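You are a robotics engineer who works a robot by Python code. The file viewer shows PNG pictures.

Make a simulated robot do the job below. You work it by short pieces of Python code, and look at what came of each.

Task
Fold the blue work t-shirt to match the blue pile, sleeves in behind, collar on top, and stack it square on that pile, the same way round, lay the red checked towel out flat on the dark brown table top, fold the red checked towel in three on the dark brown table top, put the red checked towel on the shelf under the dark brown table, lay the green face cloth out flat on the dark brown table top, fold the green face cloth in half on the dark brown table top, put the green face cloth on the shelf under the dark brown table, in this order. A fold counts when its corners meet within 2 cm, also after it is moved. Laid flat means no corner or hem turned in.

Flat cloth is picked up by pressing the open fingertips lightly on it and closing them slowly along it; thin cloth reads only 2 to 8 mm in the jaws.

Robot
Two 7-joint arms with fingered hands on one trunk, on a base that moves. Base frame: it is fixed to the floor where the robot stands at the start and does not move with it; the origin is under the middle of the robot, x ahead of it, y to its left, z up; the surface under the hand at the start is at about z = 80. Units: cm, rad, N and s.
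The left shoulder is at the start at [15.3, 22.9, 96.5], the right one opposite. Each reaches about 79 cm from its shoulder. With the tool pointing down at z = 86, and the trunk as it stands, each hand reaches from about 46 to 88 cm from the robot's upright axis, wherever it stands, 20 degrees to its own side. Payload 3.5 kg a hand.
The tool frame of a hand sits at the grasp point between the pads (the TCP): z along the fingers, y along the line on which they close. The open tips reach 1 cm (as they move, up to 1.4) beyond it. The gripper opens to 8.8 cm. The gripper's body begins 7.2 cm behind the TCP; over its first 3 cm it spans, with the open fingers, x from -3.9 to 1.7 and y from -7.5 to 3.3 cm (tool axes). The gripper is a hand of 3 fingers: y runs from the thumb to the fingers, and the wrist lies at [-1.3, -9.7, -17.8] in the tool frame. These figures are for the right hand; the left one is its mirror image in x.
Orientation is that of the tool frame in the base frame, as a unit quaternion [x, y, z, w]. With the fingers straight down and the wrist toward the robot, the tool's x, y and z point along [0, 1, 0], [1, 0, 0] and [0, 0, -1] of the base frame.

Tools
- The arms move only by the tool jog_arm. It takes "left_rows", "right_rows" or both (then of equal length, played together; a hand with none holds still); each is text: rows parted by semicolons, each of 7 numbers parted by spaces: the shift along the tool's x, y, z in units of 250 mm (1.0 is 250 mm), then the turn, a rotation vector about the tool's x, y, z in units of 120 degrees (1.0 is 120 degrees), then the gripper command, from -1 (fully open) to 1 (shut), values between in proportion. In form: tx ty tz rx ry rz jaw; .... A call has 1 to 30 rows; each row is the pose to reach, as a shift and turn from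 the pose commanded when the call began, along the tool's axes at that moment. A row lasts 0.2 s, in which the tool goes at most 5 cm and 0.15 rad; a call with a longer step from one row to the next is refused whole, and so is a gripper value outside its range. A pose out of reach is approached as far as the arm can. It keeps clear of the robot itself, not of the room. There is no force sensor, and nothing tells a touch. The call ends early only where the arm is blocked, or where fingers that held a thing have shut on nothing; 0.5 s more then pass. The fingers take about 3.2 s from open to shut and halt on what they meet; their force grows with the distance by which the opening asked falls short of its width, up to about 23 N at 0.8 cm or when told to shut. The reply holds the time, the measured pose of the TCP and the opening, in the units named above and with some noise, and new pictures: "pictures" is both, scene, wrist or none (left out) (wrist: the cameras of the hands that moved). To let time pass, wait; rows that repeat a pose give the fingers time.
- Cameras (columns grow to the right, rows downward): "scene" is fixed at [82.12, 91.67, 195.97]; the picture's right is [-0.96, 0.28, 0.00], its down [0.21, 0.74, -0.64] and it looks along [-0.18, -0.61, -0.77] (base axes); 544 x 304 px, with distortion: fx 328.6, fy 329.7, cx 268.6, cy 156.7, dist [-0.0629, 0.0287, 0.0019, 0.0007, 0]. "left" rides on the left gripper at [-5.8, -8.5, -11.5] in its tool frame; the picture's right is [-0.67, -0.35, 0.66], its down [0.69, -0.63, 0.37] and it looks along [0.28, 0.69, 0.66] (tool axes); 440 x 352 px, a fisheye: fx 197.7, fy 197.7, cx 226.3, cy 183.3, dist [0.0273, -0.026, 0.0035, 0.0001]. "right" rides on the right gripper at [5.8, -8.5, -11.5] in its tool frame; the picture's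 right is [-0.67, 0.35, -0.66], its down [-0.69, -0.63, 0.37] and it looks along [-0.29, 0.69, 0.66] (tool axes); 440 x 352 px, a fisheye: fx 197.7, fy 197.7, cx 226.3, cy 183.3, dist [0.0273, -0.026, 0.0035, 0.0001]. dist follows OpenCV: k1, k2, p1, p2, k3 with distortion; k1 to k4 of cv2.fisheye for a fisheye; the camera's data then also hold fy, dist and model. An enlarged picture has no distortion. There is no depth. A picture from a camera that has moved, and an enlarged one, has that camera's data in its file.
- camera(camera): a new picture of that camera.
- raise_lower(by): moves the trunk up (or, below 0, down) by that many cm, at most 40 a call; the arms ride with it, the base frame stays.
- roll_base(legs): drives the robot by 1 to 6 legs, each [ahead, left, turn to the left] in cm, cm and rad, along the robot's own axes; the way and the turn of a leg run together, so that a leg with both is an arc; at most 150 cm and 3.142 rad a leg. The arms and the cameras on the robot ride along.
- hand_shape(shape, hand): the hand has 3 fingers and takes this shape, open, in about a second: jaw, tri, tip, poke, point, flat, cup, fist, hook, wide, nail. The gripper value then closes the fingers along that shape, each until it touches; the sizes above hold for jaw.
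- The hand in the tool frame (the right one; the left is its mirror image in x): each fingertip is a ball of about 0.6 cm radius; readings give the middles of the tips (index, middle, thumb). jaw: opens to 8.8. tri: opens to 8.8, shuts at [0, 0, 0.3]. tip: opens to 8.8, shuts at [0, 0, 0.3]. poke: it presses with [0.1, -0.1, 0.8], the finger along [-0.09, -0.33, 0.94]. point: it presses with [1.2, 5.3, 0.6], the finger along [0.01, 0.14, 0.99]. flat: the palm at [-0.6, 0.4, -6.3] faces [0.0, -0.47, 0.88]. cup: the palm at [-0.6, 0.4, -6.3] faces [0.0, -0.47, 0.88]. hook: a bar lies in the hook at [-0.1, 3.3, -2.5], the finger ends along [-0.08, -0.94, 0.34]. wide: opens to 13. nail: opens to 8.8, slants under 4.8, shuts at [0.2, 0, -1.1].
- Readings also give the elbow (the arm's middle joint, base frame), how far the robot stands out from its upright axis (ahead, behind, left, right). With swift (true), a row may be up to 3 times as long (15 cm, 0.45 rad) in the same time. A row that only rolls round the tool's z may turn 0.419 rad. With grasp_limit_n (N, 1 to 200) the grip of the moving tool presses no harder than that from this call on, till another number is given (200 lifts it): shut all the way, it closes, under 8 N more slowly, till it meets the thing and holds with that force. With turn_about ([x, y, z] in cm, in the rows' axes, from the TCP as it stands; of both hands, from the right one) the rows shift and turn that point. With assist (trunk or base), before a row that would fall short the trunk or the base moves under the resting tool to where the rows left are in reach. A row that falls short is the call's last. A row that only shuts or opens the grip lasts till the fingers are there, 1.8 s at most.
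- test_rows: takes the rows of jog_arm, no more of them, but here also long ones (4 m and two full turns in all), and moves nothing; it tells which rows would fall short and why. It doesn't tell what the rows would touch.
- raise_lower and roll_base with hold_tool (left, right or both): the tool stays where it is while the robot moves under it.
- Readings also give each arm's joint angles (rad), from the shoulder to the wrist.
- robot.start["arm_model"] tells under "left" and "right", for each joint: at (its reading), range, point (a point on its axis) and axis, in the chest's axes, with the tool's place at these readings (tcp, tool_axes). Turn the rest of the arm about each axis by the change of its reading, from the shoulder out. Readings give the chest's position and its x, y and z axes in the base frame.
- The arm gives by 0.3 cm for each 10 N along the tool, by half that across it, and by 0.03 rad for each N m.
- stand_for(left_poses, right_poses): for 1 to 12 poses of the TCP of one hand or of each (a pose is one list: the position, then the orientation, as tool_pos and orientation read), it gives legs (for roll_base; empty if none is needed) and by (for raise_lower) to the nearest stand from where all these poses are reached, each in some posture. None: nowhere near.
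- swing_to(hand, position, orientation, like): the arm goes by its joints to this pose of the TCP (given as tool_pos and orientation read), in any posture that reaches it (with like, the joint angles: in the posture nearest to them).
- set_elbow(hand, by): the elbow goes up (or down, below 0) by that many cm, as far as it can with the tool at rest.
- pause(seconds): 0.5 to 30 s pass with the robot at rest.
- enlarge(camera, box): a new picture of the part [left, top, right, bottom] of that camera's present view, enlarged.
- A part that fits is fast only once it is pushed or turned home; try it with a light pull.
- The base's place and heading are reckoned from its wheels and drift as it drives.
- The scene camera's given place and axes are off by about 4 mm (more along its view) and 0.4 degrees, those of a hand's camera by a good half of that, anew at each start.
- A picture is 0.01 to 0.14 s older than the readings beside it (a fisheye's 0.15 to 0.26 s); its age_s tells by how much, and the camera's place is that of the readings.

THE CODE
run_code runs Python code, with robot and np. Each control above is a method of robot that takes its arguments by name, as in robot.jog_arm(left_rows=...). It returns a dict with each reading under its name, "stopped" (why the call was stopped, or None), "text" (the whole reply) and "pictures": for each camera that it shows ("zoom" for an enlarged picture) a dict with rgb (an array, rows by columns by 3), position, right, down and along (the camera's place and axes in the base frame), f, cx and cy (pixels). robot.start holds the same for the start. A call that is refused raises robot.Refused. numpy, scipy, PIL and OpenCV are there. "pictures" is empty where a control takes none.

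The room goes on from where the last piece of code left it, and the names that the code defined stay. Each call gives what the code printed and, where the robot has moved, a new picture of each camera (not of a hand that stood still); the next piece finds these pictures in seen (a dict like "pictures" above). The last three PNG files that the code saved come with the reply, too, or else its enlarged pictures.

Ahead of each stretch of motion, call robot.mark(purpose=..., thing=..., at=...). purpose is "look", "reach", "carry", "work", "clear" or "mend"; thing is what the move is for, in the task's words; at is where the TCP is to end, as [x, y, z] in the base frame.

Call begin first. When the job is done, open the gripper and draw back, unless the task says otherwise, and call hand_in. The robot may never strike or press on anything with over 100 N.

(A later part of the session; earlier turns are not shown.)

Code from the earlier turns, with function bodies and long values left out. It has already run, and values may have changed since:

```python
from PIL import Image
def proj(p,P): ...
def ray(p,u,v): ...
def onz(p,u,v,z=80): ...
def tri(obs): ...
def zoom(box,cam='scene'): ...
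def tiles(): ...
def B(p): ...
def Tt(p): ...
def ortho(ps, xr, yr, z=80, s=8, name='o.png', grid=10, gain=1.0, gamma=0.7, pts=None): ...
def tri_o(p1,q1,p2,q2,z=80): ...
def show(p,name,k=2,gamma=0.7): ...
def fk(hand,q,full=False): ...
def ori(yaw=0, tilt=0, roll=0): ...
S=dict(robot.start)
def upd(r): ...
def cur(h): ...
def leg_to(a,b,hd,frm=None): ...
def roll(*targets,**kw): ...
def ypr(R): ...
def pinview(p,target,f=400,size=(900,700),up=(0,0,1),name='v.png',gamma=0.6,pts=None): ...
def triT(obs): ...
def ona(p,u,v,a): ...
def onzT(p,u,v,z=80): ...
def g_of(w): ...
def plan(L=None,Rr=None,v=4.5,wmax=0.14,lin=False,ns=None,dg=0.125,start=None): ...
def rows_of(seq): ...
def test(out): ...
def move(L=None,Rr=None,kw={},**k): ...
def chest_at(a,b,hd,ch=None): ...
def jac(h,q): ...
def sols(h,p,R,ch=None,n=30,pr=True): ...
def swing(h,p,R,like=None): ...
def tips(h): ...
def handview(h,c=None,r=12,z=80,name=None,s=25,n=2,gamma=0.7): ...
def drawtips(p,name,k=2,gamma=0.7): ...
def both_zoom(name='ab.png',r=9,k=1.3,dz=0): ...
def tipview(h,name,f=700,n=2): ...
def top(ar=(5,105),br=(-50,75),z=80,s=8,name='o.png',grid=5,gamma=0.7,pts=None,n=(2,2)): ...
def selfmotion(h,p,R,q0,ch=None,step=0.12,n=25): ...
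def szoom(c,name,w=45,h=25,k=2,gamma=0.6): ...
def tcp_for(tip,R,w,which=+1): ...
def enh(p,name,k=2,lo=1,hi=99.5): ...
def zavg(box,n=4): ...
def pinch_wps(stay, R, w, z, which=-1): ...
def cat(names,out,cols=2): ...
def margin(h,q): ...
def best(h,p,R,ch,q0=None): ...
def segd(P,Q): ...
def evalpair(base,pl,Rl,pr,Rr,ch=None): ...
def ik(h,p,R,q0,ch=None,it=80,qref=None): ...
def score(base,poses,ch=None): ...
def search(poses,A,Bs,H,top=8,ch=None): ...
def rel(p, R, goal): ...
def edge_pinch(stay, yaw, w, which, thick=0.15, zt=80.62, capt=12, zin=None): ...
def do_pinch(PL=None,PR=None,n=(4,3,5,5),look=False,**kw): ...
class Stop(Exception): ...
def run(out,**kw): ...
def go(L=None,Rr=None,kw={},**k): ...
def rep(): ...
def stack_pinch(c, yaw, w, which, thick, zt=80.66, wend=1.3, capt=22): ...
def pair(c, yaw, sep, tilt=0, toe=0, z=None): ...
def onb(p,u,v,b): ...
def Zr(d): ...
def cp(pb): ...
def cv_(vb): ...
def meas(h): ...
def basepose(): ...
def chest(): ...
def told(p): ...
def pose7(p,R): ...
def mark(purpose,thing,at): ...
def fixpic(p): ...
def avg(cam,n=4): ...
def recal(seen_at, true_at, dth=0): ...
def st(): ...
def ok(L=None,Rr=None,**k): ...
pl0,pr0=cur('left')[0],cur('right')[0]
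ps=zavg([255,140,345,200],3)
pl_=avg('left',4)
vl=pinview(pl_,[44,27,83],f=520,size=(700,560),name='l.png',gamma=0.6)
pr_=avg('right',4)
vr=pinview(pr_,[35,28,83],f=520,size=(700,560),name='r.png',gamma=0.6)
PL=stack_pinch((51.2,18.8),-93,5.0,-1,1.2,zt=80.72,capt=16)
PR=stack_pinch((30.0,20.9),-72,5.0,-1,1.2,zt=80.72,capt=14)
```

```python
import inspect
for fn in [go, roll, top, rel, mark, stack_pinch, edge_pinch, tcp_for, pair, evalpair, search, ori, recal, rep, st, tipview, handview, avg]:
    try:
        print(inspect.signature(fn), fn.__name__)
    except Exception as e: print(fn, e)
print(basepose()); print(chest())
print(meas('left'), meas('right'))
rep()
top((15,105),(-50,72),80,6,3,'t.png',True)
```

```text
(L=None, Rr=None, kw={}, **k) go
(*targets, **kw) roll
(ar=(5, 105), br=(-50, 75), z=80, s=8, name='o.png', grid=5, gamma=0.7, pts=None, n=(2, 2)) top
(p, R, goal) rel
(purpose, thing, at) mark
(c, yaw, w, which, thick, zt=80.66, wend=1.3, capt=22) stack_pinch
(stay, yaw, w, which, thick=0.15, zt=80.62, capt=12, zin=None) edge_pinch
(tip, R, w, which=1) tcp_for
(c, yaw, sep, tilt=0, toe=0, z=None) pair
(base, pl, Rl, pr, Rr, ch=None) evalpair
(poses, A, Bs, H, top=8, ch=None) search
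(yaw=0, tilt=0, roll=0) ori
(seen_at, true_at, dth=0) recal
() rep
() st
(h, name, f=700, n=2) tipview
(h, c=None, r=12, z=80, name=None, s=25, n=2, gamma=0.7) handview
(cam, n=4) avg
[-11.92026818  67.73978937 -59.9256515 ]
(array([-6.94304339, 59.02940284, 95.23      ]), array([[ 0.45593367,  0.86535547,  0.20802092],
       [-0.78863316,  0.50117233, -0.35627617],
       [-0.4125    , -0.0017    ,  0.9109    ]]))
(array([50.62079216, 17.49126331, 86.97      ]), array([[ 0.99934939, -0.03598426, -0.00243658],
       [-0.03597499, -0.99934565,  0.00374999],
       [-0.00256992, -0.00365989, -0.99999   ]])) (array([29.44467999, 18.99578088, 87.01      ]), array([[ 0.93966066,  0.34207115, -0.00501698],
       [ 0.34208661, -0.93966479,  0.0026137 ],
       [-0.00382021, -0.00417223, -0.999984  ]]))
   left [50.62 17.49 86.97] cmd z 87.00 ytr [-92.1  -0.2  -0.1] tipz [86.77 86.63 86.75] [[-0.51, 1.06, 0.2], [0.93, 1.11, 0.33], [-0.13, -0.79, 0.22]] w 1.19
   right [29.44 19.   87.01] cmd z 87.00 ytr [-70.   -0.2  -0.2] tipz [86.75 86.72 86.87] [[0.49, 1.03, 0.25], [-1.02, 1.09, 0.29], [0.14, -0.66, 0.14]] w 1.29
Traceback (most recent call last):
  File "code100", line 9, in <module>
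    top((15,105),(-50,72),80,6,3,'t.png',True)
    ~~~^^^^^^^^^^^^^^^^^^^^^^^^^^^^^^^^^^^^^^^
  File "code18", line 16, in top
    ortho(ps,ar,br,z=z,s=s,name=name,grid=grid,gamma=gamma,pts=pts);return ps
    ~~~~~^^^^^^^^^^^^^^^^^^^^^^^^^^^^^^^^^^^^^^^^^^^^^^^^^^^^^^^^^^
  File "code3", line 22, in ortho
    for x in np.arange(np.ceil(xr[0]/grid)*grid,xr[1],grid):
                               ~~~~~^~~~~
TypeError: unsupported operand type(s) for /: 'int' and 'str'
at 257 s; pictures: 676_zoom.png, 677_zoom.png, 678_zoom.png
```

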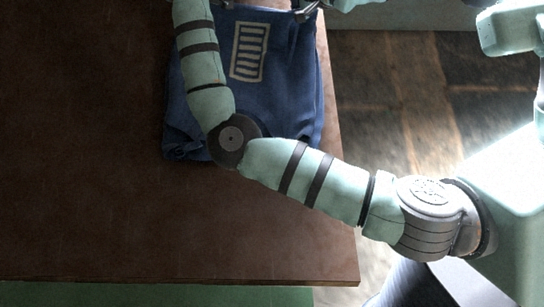

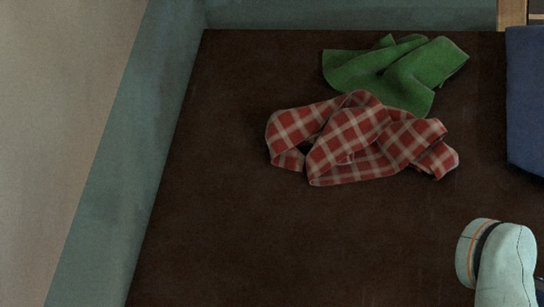

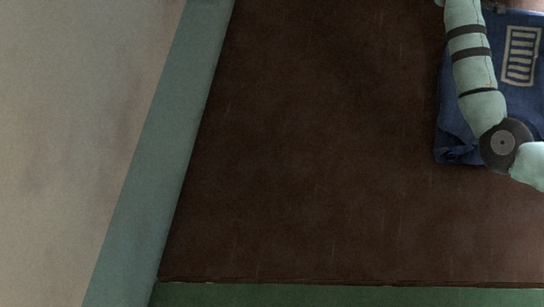

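```python
ps=top((15,105),(-50,72),z=82,s=8,name='t.png')
import glob,os
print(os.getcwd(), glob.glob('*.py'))
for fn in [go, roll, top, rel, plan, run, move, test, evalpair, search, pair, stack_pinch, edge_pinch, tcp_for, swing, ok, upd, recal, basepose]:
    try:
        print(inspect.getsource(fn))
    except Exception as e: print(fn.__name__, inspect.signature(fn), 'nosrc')
```

```text
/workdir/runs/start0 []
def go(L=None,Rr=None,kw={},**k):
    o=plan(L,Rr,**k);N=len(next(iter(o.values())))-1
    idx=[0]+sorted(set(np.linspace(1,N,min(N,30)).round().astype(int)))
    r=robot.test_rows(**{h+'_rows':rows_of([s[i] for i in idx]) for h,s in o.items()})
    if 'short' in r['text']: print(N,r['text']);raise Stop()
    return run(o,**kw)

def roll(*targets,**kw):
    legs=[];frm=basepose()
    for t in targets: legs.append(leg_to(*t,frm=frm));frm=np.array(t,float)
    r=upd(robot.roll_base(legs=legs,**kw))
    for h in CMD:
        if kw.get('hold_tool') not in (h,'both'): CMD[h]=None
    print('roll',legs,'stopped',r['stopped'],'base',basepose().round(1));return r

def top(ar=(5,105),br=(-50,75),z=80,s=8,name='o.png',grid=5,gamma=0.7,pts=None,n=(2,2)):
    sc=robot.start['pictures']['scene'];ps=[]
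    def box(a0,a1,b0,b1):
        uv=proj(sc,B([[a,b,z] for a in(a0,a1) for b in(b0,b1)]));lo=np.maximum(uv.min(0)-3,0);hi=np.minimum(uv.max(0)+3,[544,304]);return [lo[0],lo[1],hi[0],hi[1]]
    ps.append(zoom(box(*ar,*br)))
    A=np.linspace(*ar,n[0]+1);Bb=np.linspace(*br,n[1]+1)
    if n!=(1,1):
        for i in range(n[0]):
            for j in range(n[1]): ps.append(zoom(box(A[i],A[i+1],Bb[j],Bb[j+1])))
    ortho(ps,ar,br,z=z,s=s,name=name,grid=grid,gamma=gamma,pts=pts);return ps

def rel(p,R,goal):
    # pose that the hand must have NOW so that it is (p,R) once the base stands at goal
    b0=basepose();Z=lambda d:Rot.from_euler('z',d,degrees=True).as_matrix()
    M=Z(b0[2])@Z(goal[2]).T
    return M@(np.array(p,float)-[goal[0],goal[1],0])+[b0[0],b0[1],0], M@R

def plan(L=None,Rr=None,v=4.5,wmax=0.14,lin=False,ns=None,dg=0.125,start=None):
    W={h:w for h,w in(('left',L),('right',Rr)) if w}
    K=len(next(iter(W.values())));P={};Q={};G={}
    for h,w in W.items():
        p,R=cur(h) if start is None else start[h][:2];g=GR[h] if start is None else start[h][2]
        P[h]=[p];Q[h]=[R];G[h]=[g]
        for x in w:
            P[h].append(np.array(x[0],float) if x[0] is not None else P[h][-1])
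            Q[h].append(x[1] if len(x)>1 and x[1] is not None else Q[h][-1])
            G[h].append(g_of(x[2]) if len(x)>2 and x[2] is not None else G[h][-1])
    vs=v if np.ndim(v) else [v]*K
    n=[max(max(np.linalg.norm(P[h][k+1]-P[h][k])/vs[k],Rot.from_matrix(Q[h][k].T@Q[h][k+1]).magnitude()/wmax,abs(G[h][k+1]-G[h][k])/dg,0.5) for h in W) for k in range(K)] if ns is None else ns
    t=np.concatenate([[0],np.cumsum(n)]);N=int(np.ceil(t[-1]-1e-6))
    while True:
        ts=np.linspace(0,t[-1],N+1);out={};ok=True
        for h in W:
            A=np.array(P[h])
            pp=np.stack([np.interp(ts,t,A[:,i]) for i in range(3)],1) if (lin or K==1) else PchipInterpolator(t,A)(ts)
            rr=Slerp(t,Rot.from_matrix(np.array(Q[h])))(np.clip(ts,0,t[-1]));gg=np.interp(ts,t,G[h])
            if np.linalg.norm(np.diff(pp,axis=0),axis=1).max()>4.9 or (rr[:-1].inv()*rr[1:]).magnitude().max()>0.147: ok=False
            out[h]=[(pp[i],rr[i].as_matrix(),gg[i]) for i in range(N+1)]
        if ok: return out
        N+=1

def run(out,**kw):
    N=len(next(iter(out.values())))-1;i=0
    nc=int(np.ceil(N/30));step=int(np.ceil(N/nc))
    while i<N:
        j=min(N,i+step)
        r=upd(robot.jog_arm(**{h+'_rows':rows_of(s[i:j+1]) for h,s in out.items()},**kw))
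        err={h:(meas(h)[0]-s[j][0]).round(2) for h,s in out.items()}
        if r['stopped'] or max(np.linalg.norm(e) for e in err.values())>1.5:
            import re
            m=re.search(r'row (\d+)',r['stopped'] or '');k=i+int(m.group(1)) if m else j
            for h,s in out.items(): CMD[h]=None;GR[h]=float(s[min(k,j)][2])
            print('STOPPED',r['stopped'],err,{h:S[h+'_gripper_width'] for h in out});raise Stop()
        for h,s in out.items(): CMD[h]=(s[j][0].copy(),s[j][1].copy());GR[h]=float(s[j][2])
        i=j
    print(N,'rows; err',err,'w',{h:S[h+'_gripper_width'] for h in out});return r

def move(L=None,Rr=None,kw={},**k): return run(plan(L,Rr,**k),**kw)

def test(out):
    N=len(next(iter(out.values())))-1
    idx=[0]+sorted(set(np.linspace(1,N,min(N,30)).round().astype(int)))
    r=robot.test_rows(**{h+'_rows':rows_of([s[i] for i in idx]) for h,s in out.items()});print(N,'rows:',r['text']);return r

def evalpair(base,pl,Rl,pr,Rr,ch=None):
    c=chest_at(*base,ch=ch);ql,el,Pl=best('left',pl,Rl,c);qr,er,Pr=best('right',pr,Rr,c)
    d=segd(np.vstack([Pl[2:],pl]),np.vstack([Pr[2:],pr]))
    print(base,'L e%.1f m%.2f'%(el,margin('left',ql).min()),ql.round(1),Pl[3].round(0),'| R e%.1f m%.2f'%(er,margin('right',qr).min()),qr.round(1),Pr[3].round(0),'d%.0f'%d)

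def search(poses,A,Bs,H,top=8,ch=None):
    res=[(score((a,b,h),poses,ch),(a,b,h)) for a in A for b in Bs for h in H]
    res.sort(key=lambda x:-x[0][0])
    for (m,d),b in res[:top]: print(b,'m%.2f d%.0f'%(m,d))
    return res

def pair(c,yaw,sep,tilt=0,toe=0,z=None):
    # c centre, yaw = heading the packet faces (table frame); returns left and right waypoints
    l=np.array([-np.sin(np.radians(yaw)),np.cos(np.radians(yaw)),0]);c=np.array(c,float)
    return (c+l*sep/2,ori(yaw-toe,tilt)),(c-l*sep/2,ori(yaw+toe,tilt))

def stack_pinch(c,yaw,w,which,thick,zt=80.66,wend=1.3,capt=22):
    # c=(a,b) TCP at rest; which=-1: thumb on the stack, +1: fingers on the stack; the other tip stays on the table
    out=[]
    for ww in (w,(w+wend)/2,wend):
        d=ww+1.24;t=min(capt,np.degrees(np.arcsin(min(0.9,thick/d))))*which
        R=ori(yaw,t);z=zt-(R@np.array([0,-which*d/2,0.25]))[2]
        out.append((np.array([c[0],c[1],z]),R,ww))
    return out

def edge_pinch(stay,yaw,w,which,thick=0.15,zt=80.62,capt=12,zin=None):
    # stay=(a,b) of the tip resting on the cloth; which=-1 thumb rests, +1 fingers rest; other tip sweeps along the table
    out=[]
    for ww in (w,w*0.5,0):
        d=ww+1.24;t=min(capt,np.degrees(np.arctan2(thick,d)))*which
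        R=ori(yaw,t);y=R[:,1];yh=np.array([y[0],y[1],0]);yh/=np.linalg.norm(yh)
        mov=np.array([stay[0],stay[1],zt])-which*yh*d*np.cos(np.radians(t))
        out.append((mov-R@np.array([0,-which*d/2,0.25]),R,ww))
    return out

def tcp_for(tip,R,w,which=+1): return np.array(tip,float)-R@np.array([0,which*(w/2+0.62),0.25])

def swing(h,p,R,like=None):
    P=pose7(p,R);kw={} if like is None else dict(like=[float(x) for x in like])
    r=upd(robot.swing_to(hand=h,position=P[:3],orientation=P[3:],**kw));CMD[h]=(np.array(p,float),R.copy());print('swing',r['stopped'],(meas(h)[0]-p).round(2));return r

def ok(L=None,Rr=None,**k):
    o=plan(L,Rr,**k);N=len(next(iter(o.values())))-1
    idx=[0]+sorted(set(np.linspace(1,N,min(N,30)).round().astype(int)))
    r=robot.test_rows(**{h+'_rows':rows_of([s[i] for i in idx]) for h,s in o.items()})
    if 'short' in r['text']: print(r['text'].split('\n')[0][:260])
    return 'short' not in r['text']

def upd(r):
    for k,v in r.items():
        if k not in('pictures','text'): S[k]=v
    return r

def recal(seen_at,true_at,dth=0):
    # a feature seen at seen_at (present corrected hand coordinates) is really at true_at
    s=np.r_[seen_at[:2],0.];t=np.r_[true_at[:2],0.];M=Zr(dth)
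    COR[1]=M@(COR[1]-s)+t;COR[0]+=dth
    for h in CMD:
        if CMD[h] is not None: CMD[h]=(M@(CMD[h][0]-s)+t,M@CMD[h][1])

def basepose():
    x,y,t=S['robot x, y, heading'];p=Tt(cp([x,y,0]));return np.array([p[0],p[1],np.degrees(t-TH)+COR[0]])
at 257 s; pictures: t.png
```

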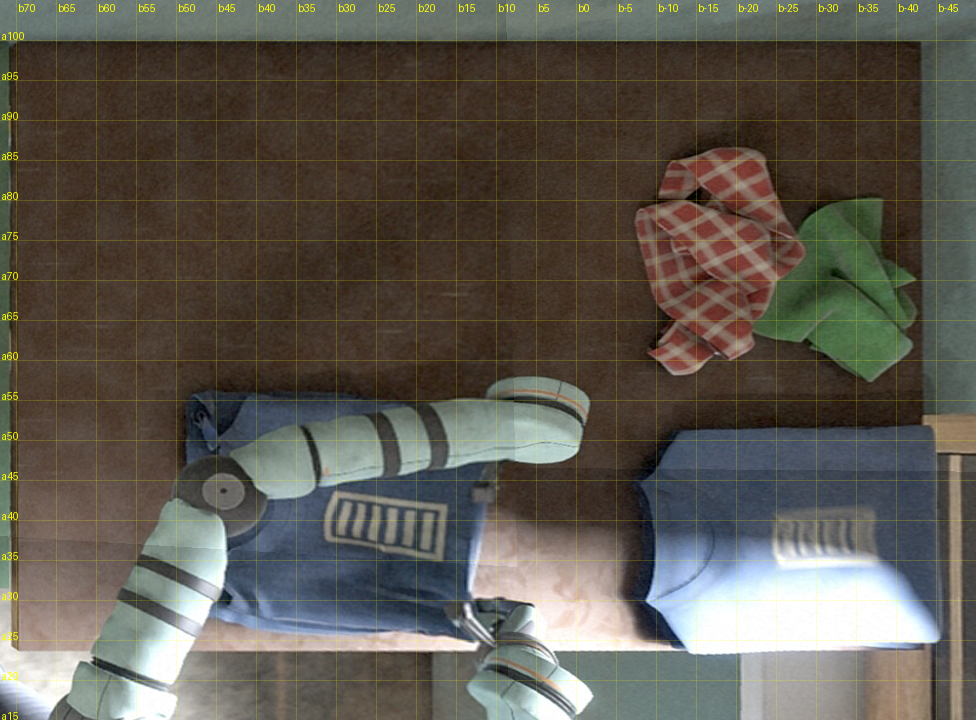

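```python
print({k:v for k,v in S.items() if 'tips' not in k})
for base in [(-12,10,-60),(-12,15,-60),(-12,5,-60)]:
    evalpair(base,np.array([48.8,-41.5,84.5]),ori(-92),np.array([27.6,-41.5,84.5]),ori(-70))
    evalpair(base,np.array([48.8,-34,94]),ori(-92),np.array([27.6,-34,94]),ori(-70))
print(ok([((49,14,94),ori(-92,0),None)],[((27.8,14,94),ori(-74,0),None)]))
tipview('left','tl.png');tipview('right','tr.png');cat(['tl.png','tr.png'],'c.png')
```

```text
2.358, -2.244, 1.932]\nleft_elbow: [38.0, 23.5, 116.6]\nright_tool_pos: [35.22, -41.51, 101.2]\nright_orientation: [0.706, 0.708, -0.001, -0.001]\nright_gripper_width: 8.77\nright_shape: jaw\nright_fingertips: [[0.51, 4.92, 0.21], [-0.85, 4.99, 0.3], [-0.02, -5.0, 0.05]]\nright_joint angles: [-0.81, 1.454, 2.072, 2.129, 2.599, -2.016, 1.129]\nright_elbow: [5.7, -52.9, 100.7]\ntrunk travel left (down, up): [-5.3, 40.1]\nrobot x, y, heading: [-0.2, 0.13, 0.001]\nstands out: [62.0, 25.0, 30.0, 60.0]\nchest position: [9.72, -0.16, 95.14]\nchest axes: [[0.9111, 0.0007, -0.4122], [0.0, 1.0, 0.0016], [0.4122, -0.0015, 0.9111]]', 't': 256.1, 'left_tool_pos': [55.37, 2.98, 86.97], 'left_orientation': [0.989, -0.148, -0.001, -0.002], 'left_gripper_width': 1.19, 'left_shape': 'jaw', 'left_joint angles': [1.681, 1.075, -0.686, 1.079, 1.927, -1.587, 0.236], 'left_elbow': [57.7, 39.2, 95.2], 'right_tool_pos': [35.3, 9.9, 87.01], 'right_orientation': [0.999, 0.044, -0.002, -0.002], 'right_gripper_width': 1.29, 'right_shape': 'jaw', 'right_joint angles': [2.114, 0.276, -1.1, 1.203, 1.686, -2.162, 2.189], 'right_elbow': [4.8, 20.5, 99.2], 'trunk travel left (down, up)': [-5.3, 40.1], 'robot x, y, heading': [7.92, 67.67, -1.307], 'stands out': [79.0, 25.0, 48.0, 30.0], 'chest position': [10.48, 57.97, 95.23], 'chest axes': [[0.2369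, -0.8796, -0.4125], [0.9654, 0.2608, -0.0017], [0.109, -0.3979, 0.9109]], 'pictures': {'scene': {'position': array([ 82.12,  91.67, 195.97]), 'right': array([-0.9612,  0.2758,  0.    ]), 'down': array([ 0.2127,  0.7413, -0.6366]), 'along': array([-0.1755, -0.6119, -0.7712]), 'f': 328.6, 'cx': 268.6, 'cy': 156.7, 'fy': 329.7, 'dist': array([-0.0629,  0.0287,  0.0019,  0.0007,  0.    ]), 'model': 'radial', 'age_s': 0.05, 'rgb': array([[[105,  99,  85],
        [104,  94,  85],
        [101,  93,  81],
        ...,
        [122, 119, 105],
        [123, 118, 104],
        [128, 119, 104]],

       [[103,  98,  85],
        [103,  96,  85],
        [101,  95,  80],
        ...,
        [120, 116, 101],
        [121, 117, 101],
        [123, 117, 104]],

       [[104,  97,  82],
        [106,  98,  83],
        [103,  97,  81],
        ...,
        [121, 115, 103],
        [117, 112,  99],
        [119, 113,  99]],

       ...,

       [[122, 118, 102],
        [122, 118, 102],
        [123, 120, 103],
        ...,
        [255, 255, 254],
        [251, 251, 253],
        [253, 252, 253]],

       [[122, 117, 105],
        [125, 121, 108],
        [126, 124, 110],
        ...,
        [252, 254, 252],
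        [248, 252, 250],
        [252, 253, 250]],

       [[122, 120, 109],
        [119, 116, 105],
        [121, 116, 106],
        ...,
        [254, 255, 254],
        [248, 248, 248],
        [252, 254, 252]]], shape=(304, 544, 3), dtype=uint8)}, 'right': {'position': array([ 26.71, -35.68, 112.57]), 'right': array([ 0.3515, -0.6708,  0.6531]), 'down': array([-0.6302, -0.6854, -0.3647]), 'along': array([ 0.6923, -0.2834, -0.6636]), 'f': 197.7, 'cx': 226.3, 'cy': 183.3, 'fy': 197.7, 'dist': array([ 0.0273, -0.026 ,  0.0035,  0.0001]), 'model': 'fisheye', 'age_s': 0.251, 'rgb': array([[[0, 0, 0],
        [0, 0, 1],
        [2, 2, 3],
        ...,
        [0, 1, 0],
        [0, 0, 0],
        [0, 0, 0]],

       [[0, 0, 0],
        [0, 0, 0],
        [0, 1, 1],
        ...,
        [1, 2, 1],
        [0, 1, 0],
        [1, 1, 1]],

       [[0, 0, 0],
        [1, 1, 1],
        [0, 0, 0],
        ...,
        [0, 0, 0],
        [1, 1, 0],
        [2, 1, 2]],

       ...,

       [[2, 2, 2],
        [1, 0, 1],
        [0, 0, 1],
        ...,
        [0, 0, 0],
        [0, 0, 0],
        [1, 1, 1]],

       [[3, 1, 2],
        [1, 1, 2],
        [0, 0, 0],
        ...,
        [0, 0, 0],
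        [0, 0, 0],
        [0, 0, 0]],

       [[0, 0, 0],
        [1, 1, 1],
        [0, 0, 0],
        ...,
        [0, 0, 0],
        [0, 0, 0],
        [0, 0, 0]]], shape=(352, 440, 3), dtype=uint8)}, 'left': {'position': array([ 47.55,  -7.76, 123.66]), 'right': array([-0.3534, -0.6666, -0.6563]), 'down': array([-0.6289,  0.6887, -0.3609]), 'along': array([ 0.6925,  0.2852, -0.6626]), 'f': 197.7, 'cx': 226.3, 'cy': 183.3, 'fy': 197.7, 'dist': array([ 0.0273, -0.026 ,  0.0035,  0.0001]), 'model': 'fisheye', 'age_s': 0.226, 'rgb': array([[[3, 3, 3],
        [0, 0, 0],
        [0, 0, 0],
        ...,
        [2, 0, 0],
        [0, 0, 0],
        [2, 0, 0]],

       [[2, 1, 4],
        [0, 0, 0],
        [0, 0, 0],
        ...,
        [2, 0, 0],
        [0, 0, 0],
        [0, 0, 0]],

       [[3, 1, 4],
        [0, 0, 0],
        [0, 0, 0],
        ...,
        [0, 0, 0],
        [0, 0, 0],
        [1, 0, 1]],

       ...,

       [[1, 0, 0],
        [0, 0, 0],
        [0, 0, 2],
        ...,
        [0, 1, 0],
        [0, 1, 0],
        [0, 0, 0]],

       [[3, 1, 0],
        [0, 0, 0],
        [0, 0, 0],
        ...,
        [0, 0, 0],
        [0, 0, 0],
        [3, 3, 1]],

       [[0, 0, 0],
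        [0, 0, 0],
        [0, 0, 0],
        ...,
        [0, 0, 0],
        [0, 0, 0],
        [0, 0, 0]]], shape=(352, 440, 3), dtype=uint8)}}, 'arm_model': {'left': {'at': [2.66023, 0.68207, -1.22417, 1.23936, 2.35811, -2.24449, 1.9326], 'range': [[-1.15192, 2.96706], [-0.40143, 2.56563], [-2.56563, 2.56563], [0.03491, 2.51327], [-2.86234, 2.86234], [-2.86234, 2.86234], [-3.00197, 3.00197]], 'point': [[3.6, 17.45, -0.03], [4.51, 23.09, 3.56], [8.36, 24.12, 11.67], [16.93, 23.72, 31.13], [18.28, 16.88, 37.72], [18.4, -0.26, 46.89], [23.24, -0.27, 44.26]], 'axis': [[0.0005, -0.9558, -0.2941], [-0.8882, -0.1356, 0.439], [-0.4261, -0.1142, -0.8974], [0.8938, -0.2068, -0.398], [-0.0061, 0.8817, -0.4718], [-0.8255, 0.3087, -0.4726], [-0.8785, 0.0028, 0.4778]], 'slides': [False, False, False, False, False, False, False], 'tcp': [34.58, -1.58, 34.72], 'tool_axes': [[0.0029, 1.0, -0.0004], [0.9103, -0.0025, 0.414], [0.414, -0.0016, -0.9103]]}, 'right': {'at': [-0.80931, 1.45351, 2.07223, 2.1293, 2.59897, -2.01498, 1.12993], 'range': [[-1.15192, 2.96706], [-0.40143, 2.56563], [-2.56563, 2.56563], [0.03491, 2.51327], [-2.86234, 2.86234], [-2.86234, 2.86234], [-3.00197, 3.00197]], 'point': [[3.57, -17.15, 0.03], [2.12, -23.7, 0.62], [-0.53, -32.34, 0.65], [-6.02, -52.69, 3.51], [-3.05, -51.07, 12.48], [4.01, -42.41, 28.39], [8.85, -42.41, 25.77]], 'axis': [[-0.0018, -0.9549, 0.2969], [-0.6927, 0.2154, 0.6883], [-0.294, -0.9558, 0.0032], [-0.924, 0.2851, 0.2548], [0.3631, 0.4456, 0.8183], [0.8133, -0.368, 0.4507], [0.8788, -0.0015, -0.4772]], 'slides': [False, False, False, False, False, False, False], 'tcp': [20.2, -41.18, 16.22], 'tool_axes': [[-0.0001, 1.0, -0.0033], [0.91, 0.0014, 0.4146], [0.4146, -0.003, -0.91]]}}, "left joints allow a turn about the tool's z of": [0.524, -2.094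], "right joints allow a turn about the tool's z of": [0.349, -2.094], 'stopped in row 4 (right hand)': 'the held thing left the tool; the commanded pose is now the measured one', 'stopped in row 3 (right hand)': 'the arm was blocked; the commanded pose is now the measured one', 'taken': ''}
(-12, 10, -60) L e0.0 m0.92 [ 1.7  1.1 -0.9  1.1  1.9 -1.4  0.2] [44. -5. 95.] | R e0.0 m0.75 [ 2.2  0.4 -1.4  1.3  1.7 -1.8  2.1] [ -5. -38. 103.] d21
(-12, 10, -60) L e0.0 m0.72 [ 1.8  1.3 -0.8  1.3  2.1 -1.6  0.4] [ 45.   1. 100.] | R e0.0 m0.45 [ 2.5  0.4 -1.5  1.3  2.1 -1.9  2.2] [ -5. -33. 111.] d21
(-12, 15, -60) L e0.0 m0.71 [ 1.8  0.9 -0.9  0.7  1.9 -1.4  0.1] [40. -6. 96.] | R e0.0 m0.81 [ 2.2  0.4 -1.4  1.1  1.7 -1.8  1.9] [ -6. -34. 101.] d21
(-12, 15, -60) L e0.0 m0.79 [ 1.9  1.1 -0.8  1.1  2.1 -1.7  0.3] [ 44.   1. 100.] | R e0.0 m0.54 [ 2.4  0.4 -1.4  1.2  2.  -1.9  2.1] [ -5. -30. 109.] d21
(-12, 5, -60) L e0.0 m0.88 [ 1.6  1.3 -0.9  1.4  2.  -1.4  0.3] [46. -4. 96.] | R e0.0 m0.67 [ 2.3  0.4 -1.5  1.4  1.8 -1.8  2.3] [ -4. -41. 104.] d21
(-12, 5, -60) L e0.0 m0.63 [ 1.7  1.5 -0.8  1.5  2.2 -1.6  0.4] [ 46.   2. 101.] | R e0.0 m0.36 [ 2.6  0.3 -1.5  1.3  2.2 -1.9  2.3] [ -4. -36. 113.] d21
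True
at 257 s; pictures: scene, c.png
```

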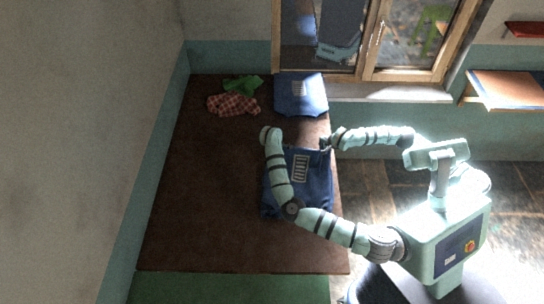

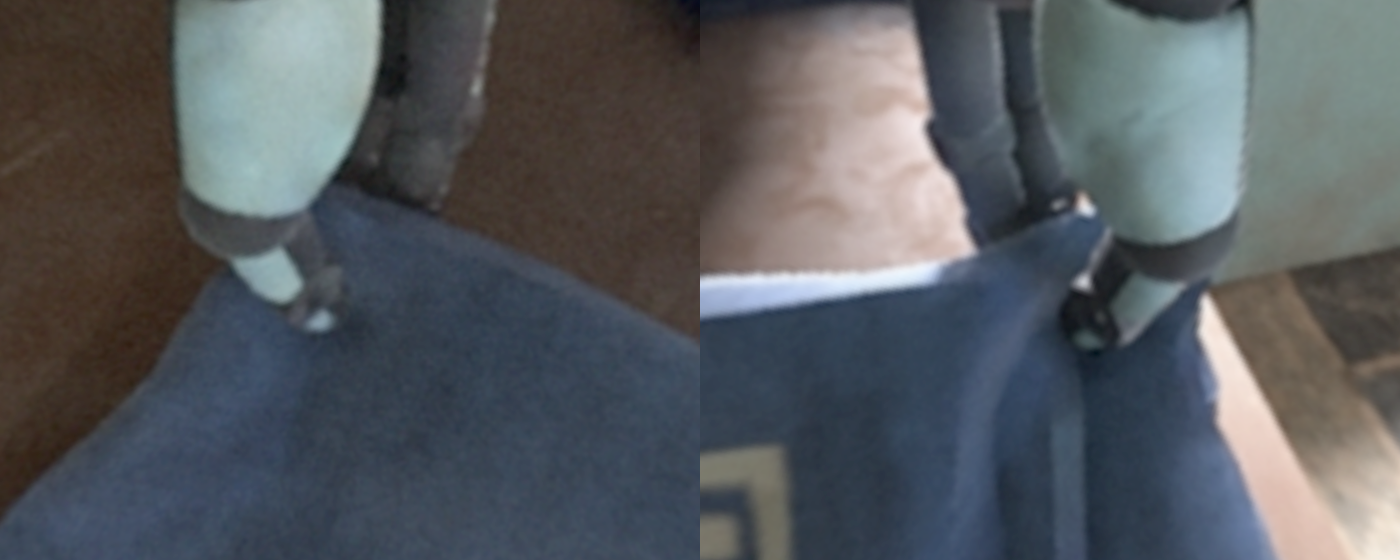

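```python
mark('carry','blue work t-shirt',(38.2,-41,85))
go([((49.0,18.5,93),ori(-94,0),None)],[((27.7,18.5,93),ori(-74,0),None)],v=2.5)
roll((-11.9,18,-59.9))
rep()
ps=top((15,65),(-50,15),z=83.5,s=14,name='t.png',n=(1,2))
```

```text
3 rows; err {'left': array([ 0.02, -0.05, -0.06]), 'right': array([0.02, 0.09, 0.06])} w {'left': 1.19, 'right': 1.12}
roll [[43.05, -24.91, 0.0004]] stopped None base [-12.4  18.2 -59.8]
   left [ 49.13 -30.56  92.79] cmd z 0.00 ytr [-93.8  -0.4  -0.3] tipz [92.59 92.45 92.58] [[-0.51, 1.06, 0.2], [0.93, 1.11, 0.33], [-0.13, -0.79, 0.22]] w 1.19
   right [ 27.82 -30.6   92.94] cmd z 0.00 ytr [-73.7  -0.2   0.1] tipz [92.6  92.66 92.78] [[0.41, 0.98, 0.34], [-0.84, 1.02, 0.27], [0.01, -0.76, 0.16]] w 1.09
at 262 s; pictures: scene, right, left, t.png
```

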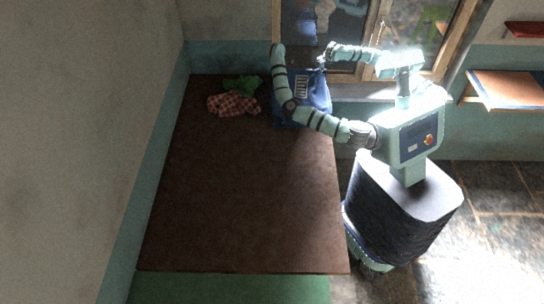

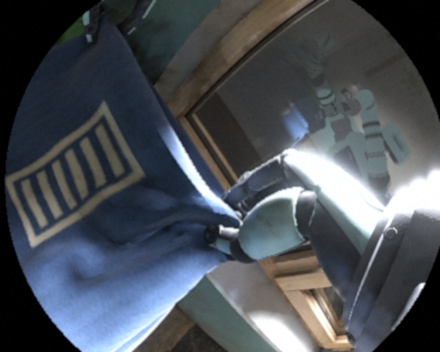

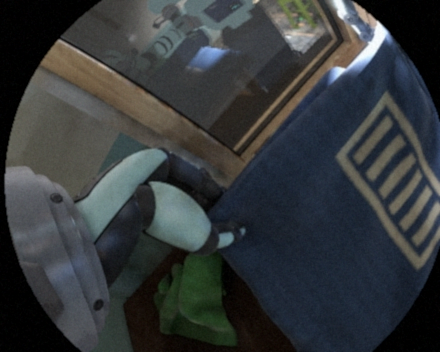

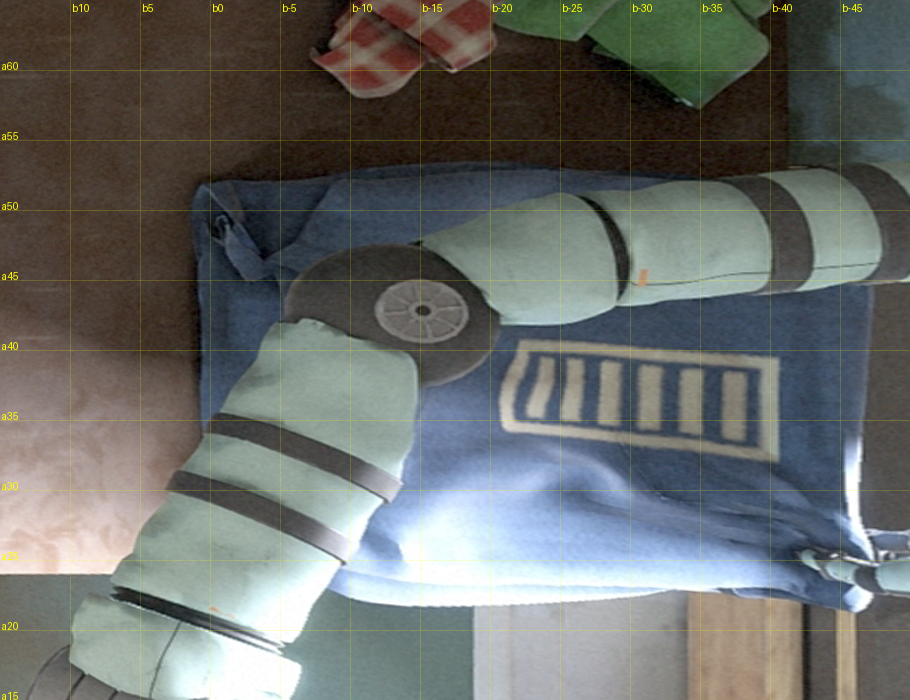

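```python
p=avg('scene',1)
sc=robot.start['pictures']['scene']
uv=proj(sc,B([[a,b,z] for a in (15,62) for b in (-50,8) for z in (80,95)]));lo=uv.min(0);hi=uv.max(0)
z=zoom([lo[0],lo[1],hi[0],hi[1]])
Image.fromarray(z['rgb']).resize((z['rgb'].shape[1]*2,z['rgb'].shape[0]*2),Image.LANCZOS).save('z.png')
handview('left',(40,-20),r=22,z=84,name='hl.png',s=16);handview('right',(36,-20),r=22,z=84,name='hr.png',s=16);cat(['hl.png','hr.png'],'c.png')
```

```text
at 262 s; pictures: z.png, c.png
```

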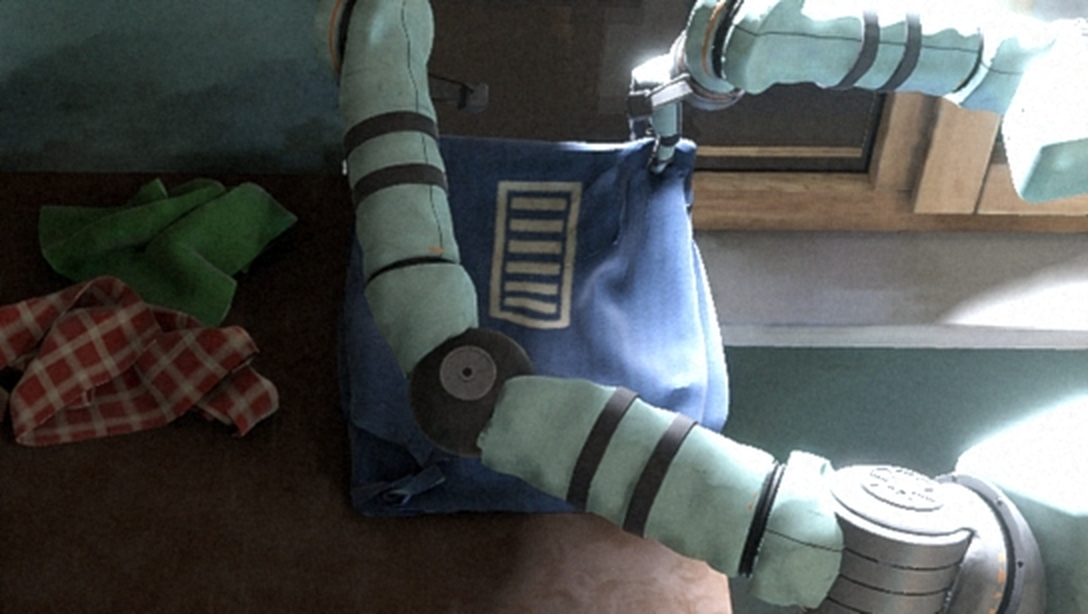

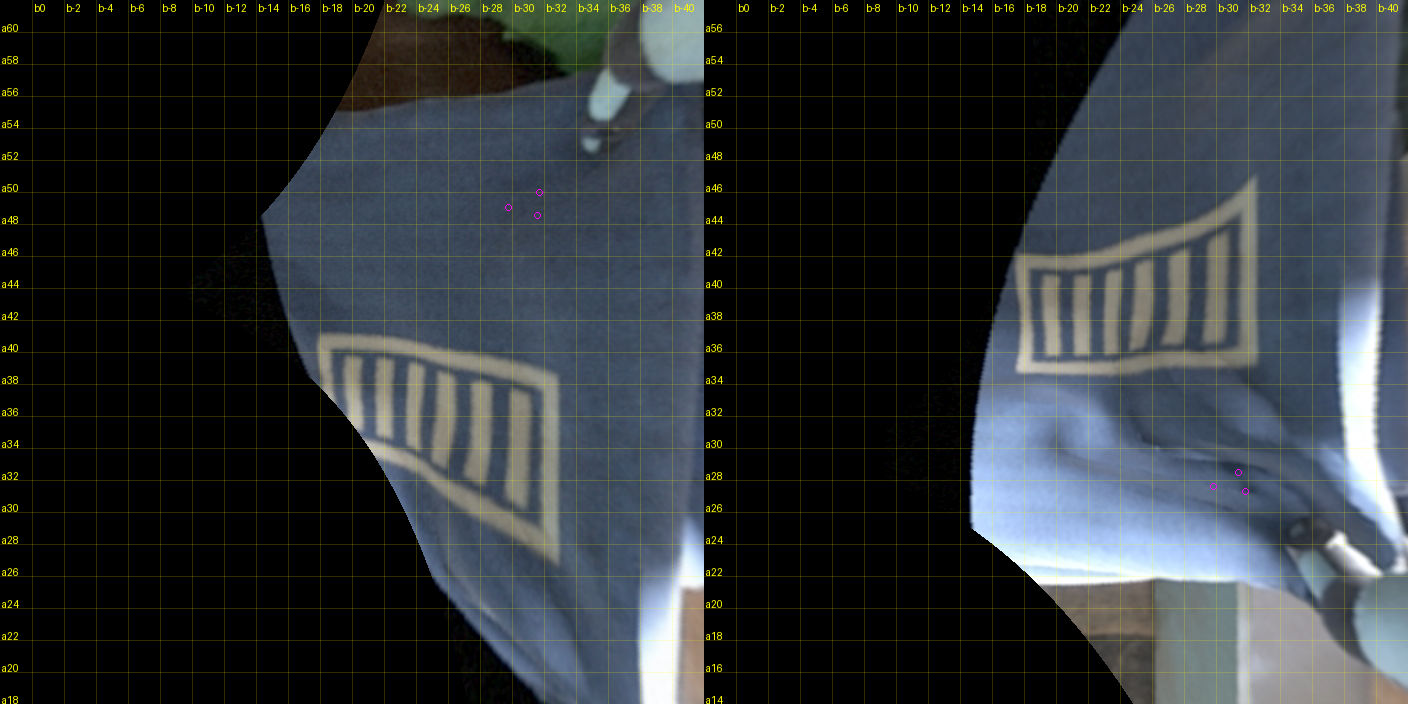

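```python
go([((49.6,-37.5,88.5),ori(-93,0),None),((49.6,-40.8,85.0),ori(-93,0),None)],[((28.2,-37.5,88.5),ori(-74,0),None),((28.2,-40.8,85.0),ori(-74,0),None)],v=[2.2,1.6])
rep()
ps=top((15,65),(-55,10),z=84,s=14,name='t.png',n=(1,2))
tipview('left','tl.png');tipview('right','tr.png');cat(['tl.png','tr.png'],'c.png')
```

```text
7 left hand would fall short: row 7 (row 7: the arm is stretched; short by 1.5 cm and 0.0 rad; the last pose is in reach with the trunk moved by -5.0 cm; with assist the robot looks for a place from which the rows are in reach)
left fingertips at the last pose, as now bent (base frame): [[38.5, -53.7, 84.9], [39.8, -54.3, 84.8], [39.5, -52.0, 84.9]]
right fingertips at the last pose, as now bent (base frame): [[19.1, -48.5, 84.7], [17.8, -48.5, 84.7], [18.6, -46.7, 84.9]]
Traceback (most recent call last):
  File "code105", line 1, in <module>
    go([((49.6,-37.5,88.5),ori(-93,0),None),((49.6,-40.8,85.0),ori(-93,0),None)],[((28.2,-37.5,88.5),ori(-74,0),None),((28.2,-40.8,85.0),ori(-74,0),None)],v=[2.2,1.6])
    ~~^^^^^^^^^^^^^^^^^^^^^^^^^^^^^^^^^^^^^^^^^^^^^^^^^^^^^^^^^^^^^^^^^^^^^^^^^^^^^^^^^^^^^^^^^^^^^^^^^^^^^^^^^^^^^^^^^^^^^^^^^^^^^^^^^^^^^^^^^^^^^^^^^^^^^^^^^^^^^^^^^
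  File "code45", line 22, in go
    if 'short' in r['text']: print(N,r['text']);raise Stop()
                                                ^^^^^^^^^^^^
Stop
at 262 s; pictures: scene
```

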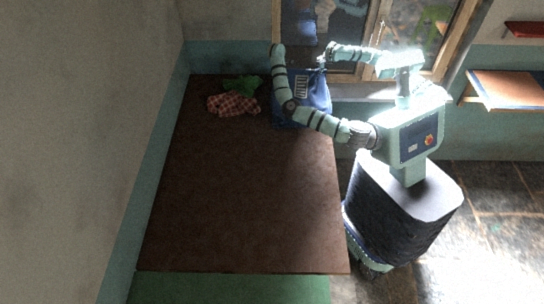

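```python
go([((49.2,-33.0,88.5),ori(-93,0),None)],[((27.8,-33.0,88.5),ori(-74,0),None)],v=2.2)
roll((-11.9,12.7,-59.9))
rep()
ps=top((15,65),(-55,10),z=84,s=14,name='t.png',n=(1,2))
```

```text
3 rows; err {'left': array([-0.05,  0.04,  0.05]), 'right': array([0.01, 0.12, 0.05])} w {'left': 1.19, 'right': 1.09}
roll [[5.02, -2.3, -0.0036]] stopped None base [-11.7  12.9 -60. ]
   left [ 49.43 -38.57  88.66] cmd z 0.00 ytr [-93.6   0.1   0.2] tipz [88.46 88.34 88.44] [[-0.51, 1.06, 0.2], [0.93, 1.11, 0.33], [-0.13, -0.79, 0.22]] w 1.19
   right [ 28.13 -38.47  88.65] cmd z 0.00 ytr [-74.2   0.3  -0.1] tipz [88.36 88.39 88.49] [[0.55, 0.95, 0.29], [-0.84, 1.02, 0.27], [0.01, -0.76, 0.16]] w 0.85
at 265 s; pictures: scene, right, left, t.png
```

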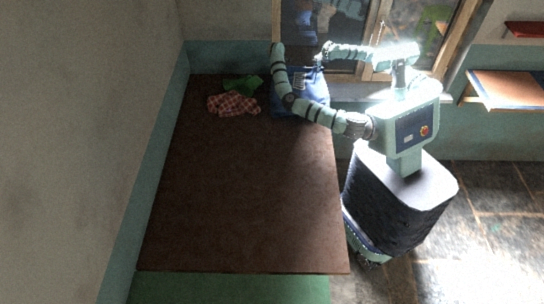

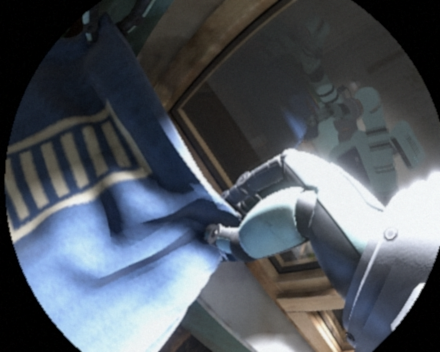

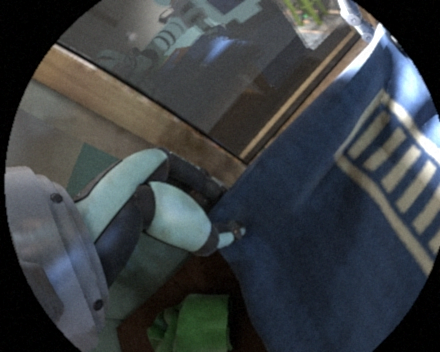

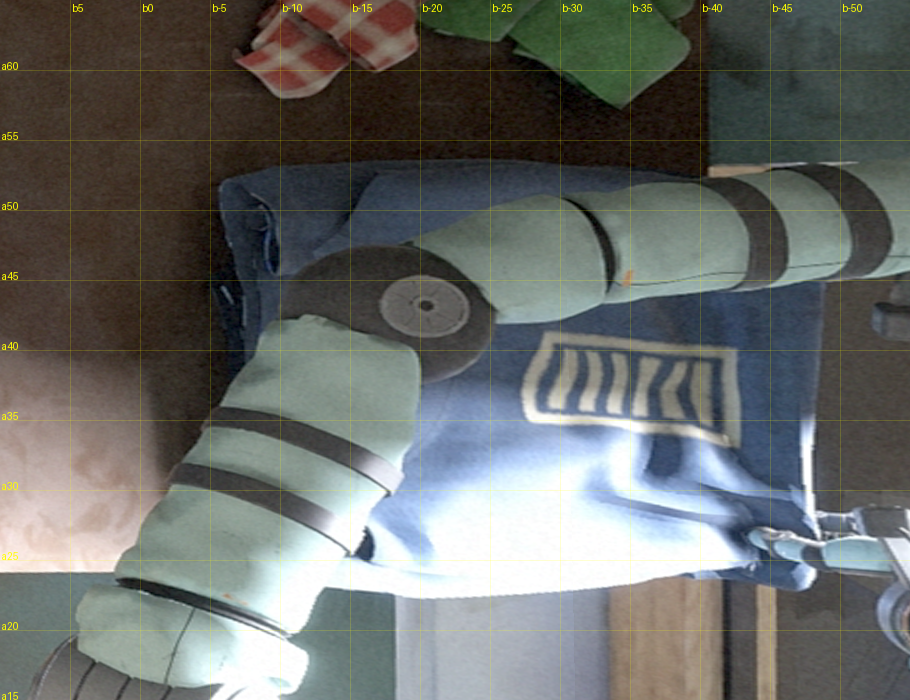

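```python
go([((49.5,-41.0,84.8),ori(-93,0),None)],[((28.2,-41.0,84.8),ori(-74,0),None)],v=1.6)
rep()
ps=top((15,65),(-55,10),z=84,s=14,name='t.png',n=(1,2))
tipview('left','tl.png');tipview('right','tr.png');cat(['tl.png','tr.png'],'c.png')
```

```text
3 rows; err {'left': array([-0.11,  0.39,  0.68]), 'right': array([-0.1 ,  0.42,  0.71])} w {'left': 1.12, 'right': 0.88}
   left [ 49.39 -40.61  85.48] cmd z 84.80 ytr [-93.  -0.   0.] tipz [85.21 85.12 85.29] [[-0.52, 1.14, 0.27], [0.93, 1.2, 0.36], [-0.02, -0.88, 0.19]] w 1.12
   right [ 28.1  -40.58  85.51] cmd z 84.80 ytr [-74.1   0.    0.2] tipz [85.14 85.24 85.29] [[0.52, 1.03, 0.37], [-0.84, 1.02, 0.27], [0.15, -0.8, 0.22]] w 0.88
at 267 s; pictures: scene, right, left, t.png, c.png
```

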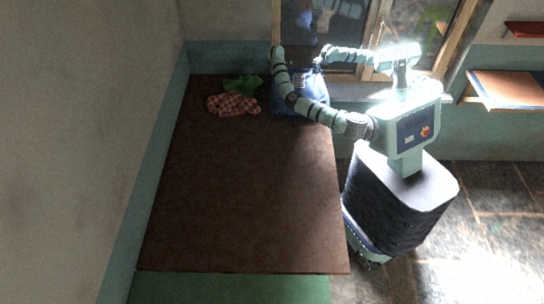

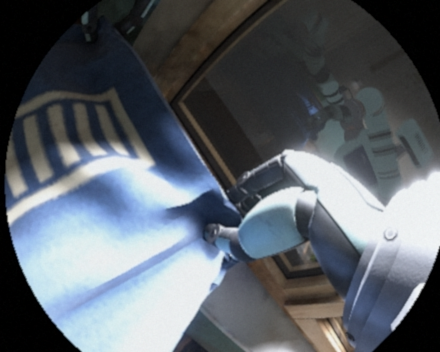

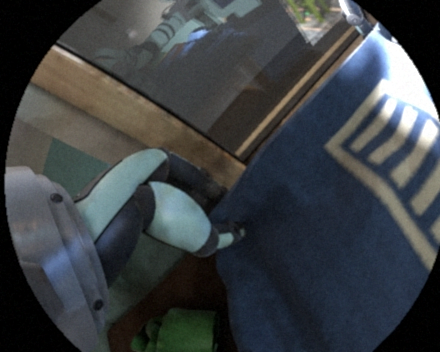

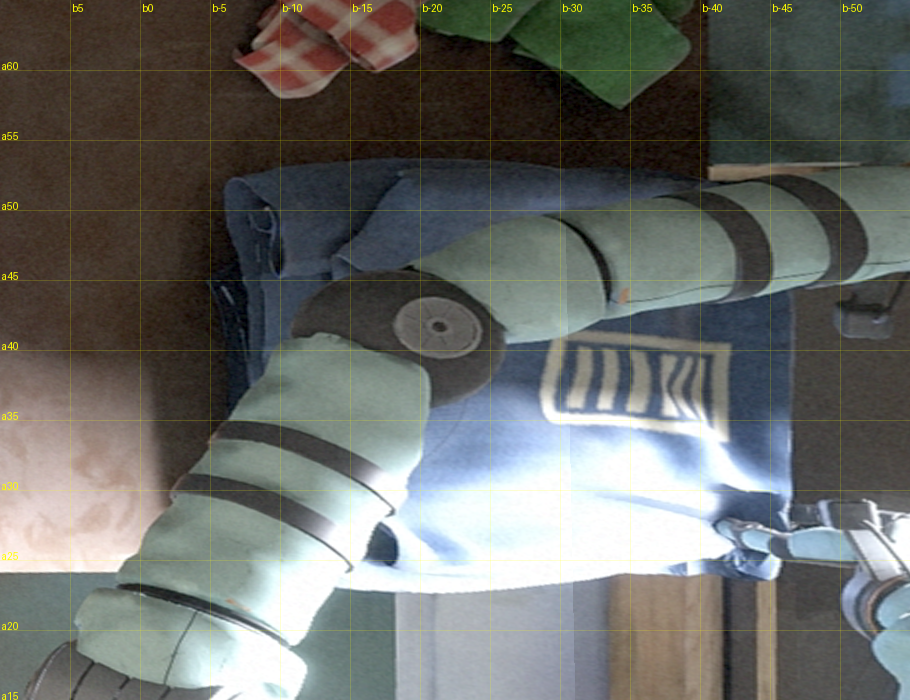

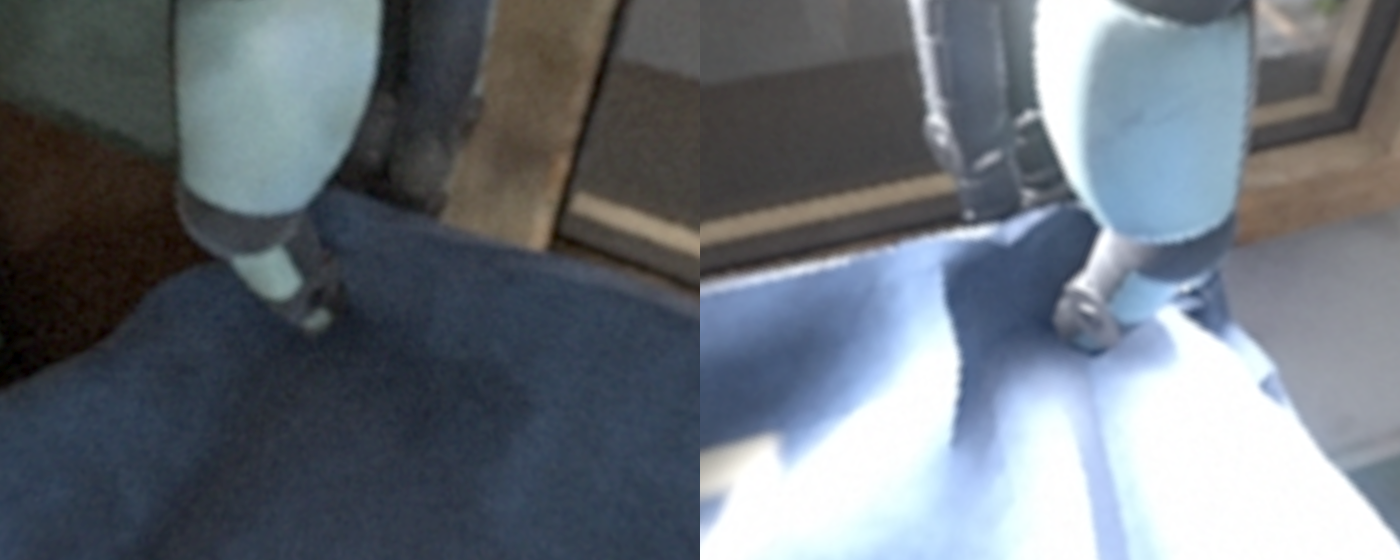

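```python
ortho(robot.start['pictures']['scene'],(15,65),(-55,10),z=82.9,s=10,name='o0.png',grid=5)
for f in ['z1.png','z2.png','z3.png','v1.png','v2.png','v3.png','o1.png','ab2.png']:
    print(f,Image.open(f).size)
uv=proj(sc,B([[a,b,84] for a in (36,58) for b in (-24,0)]));lo=uv.min(0);hi=uv.max(0)
zz=[zoom([lo[0],lo[1],hi[0],hi[1]]) for i in range(6)]
im=np.mean([q['rgb'] for q in zz],0)/255
im=(np.clip(im*2.2,0,1)**0.8*255).astype(np.uint8)
Image.fromarray(im).resize((im.shape[1]*2,im.shape[0]*2),Image.LANCZOS).save('z.png')
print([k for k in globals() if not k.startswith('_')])
```

```text
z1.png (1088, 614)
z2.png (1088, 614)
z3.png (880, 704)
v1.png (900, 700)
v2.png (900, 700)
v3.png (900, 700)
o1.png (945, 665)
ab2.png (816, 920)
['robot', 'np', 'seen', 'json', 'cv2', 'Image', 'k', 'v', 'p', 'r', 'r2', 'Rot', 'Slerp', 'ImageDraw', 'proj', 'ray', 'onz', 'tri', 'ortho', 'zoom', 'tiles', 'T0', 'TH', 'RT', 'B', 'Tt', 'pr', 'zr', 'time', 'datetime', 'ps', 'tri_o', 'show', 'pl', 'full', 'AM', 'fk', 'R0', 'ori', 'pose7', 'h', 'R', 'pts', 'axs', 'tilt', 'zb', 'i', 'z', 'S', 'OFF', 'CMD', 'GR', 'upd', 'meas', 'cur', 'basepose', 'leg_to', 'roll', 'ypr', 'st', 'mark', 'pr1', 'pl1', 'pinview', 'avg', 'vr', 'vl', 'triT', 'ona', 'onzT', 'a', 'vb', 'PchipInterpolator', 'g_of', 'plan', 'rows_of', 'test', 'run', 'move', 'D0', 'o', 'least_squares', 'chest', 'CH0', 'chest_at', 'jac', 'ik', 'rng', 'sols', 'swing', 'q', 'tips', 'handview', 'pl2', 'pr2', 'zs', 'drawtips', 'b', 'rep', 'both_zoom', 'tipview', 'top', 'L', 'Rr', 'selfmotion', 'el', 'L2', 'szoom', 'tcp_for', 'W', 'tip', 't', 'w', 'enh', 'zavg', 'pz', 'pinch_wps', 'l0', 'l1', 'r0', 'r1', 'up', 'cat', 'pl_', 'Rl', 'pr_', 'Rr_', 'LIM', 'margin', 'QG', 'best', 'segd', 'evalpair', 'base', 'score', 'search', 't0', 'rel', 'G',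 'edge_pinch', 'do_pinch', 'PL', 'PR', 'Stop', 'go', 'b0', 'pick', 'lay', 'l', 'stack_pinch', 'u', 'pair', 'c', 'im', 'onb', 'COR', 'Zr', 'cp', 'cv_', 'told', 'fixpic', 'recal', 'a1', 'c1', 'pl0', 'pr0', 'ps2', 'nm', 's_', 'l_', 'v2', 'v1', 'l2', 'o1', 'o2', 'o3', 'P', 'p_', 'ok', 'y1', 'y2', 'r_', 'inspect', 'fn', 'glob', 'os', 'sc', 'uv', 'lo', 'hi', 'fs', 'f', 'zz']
at 267 s; pictures: o0.png, z.png
```

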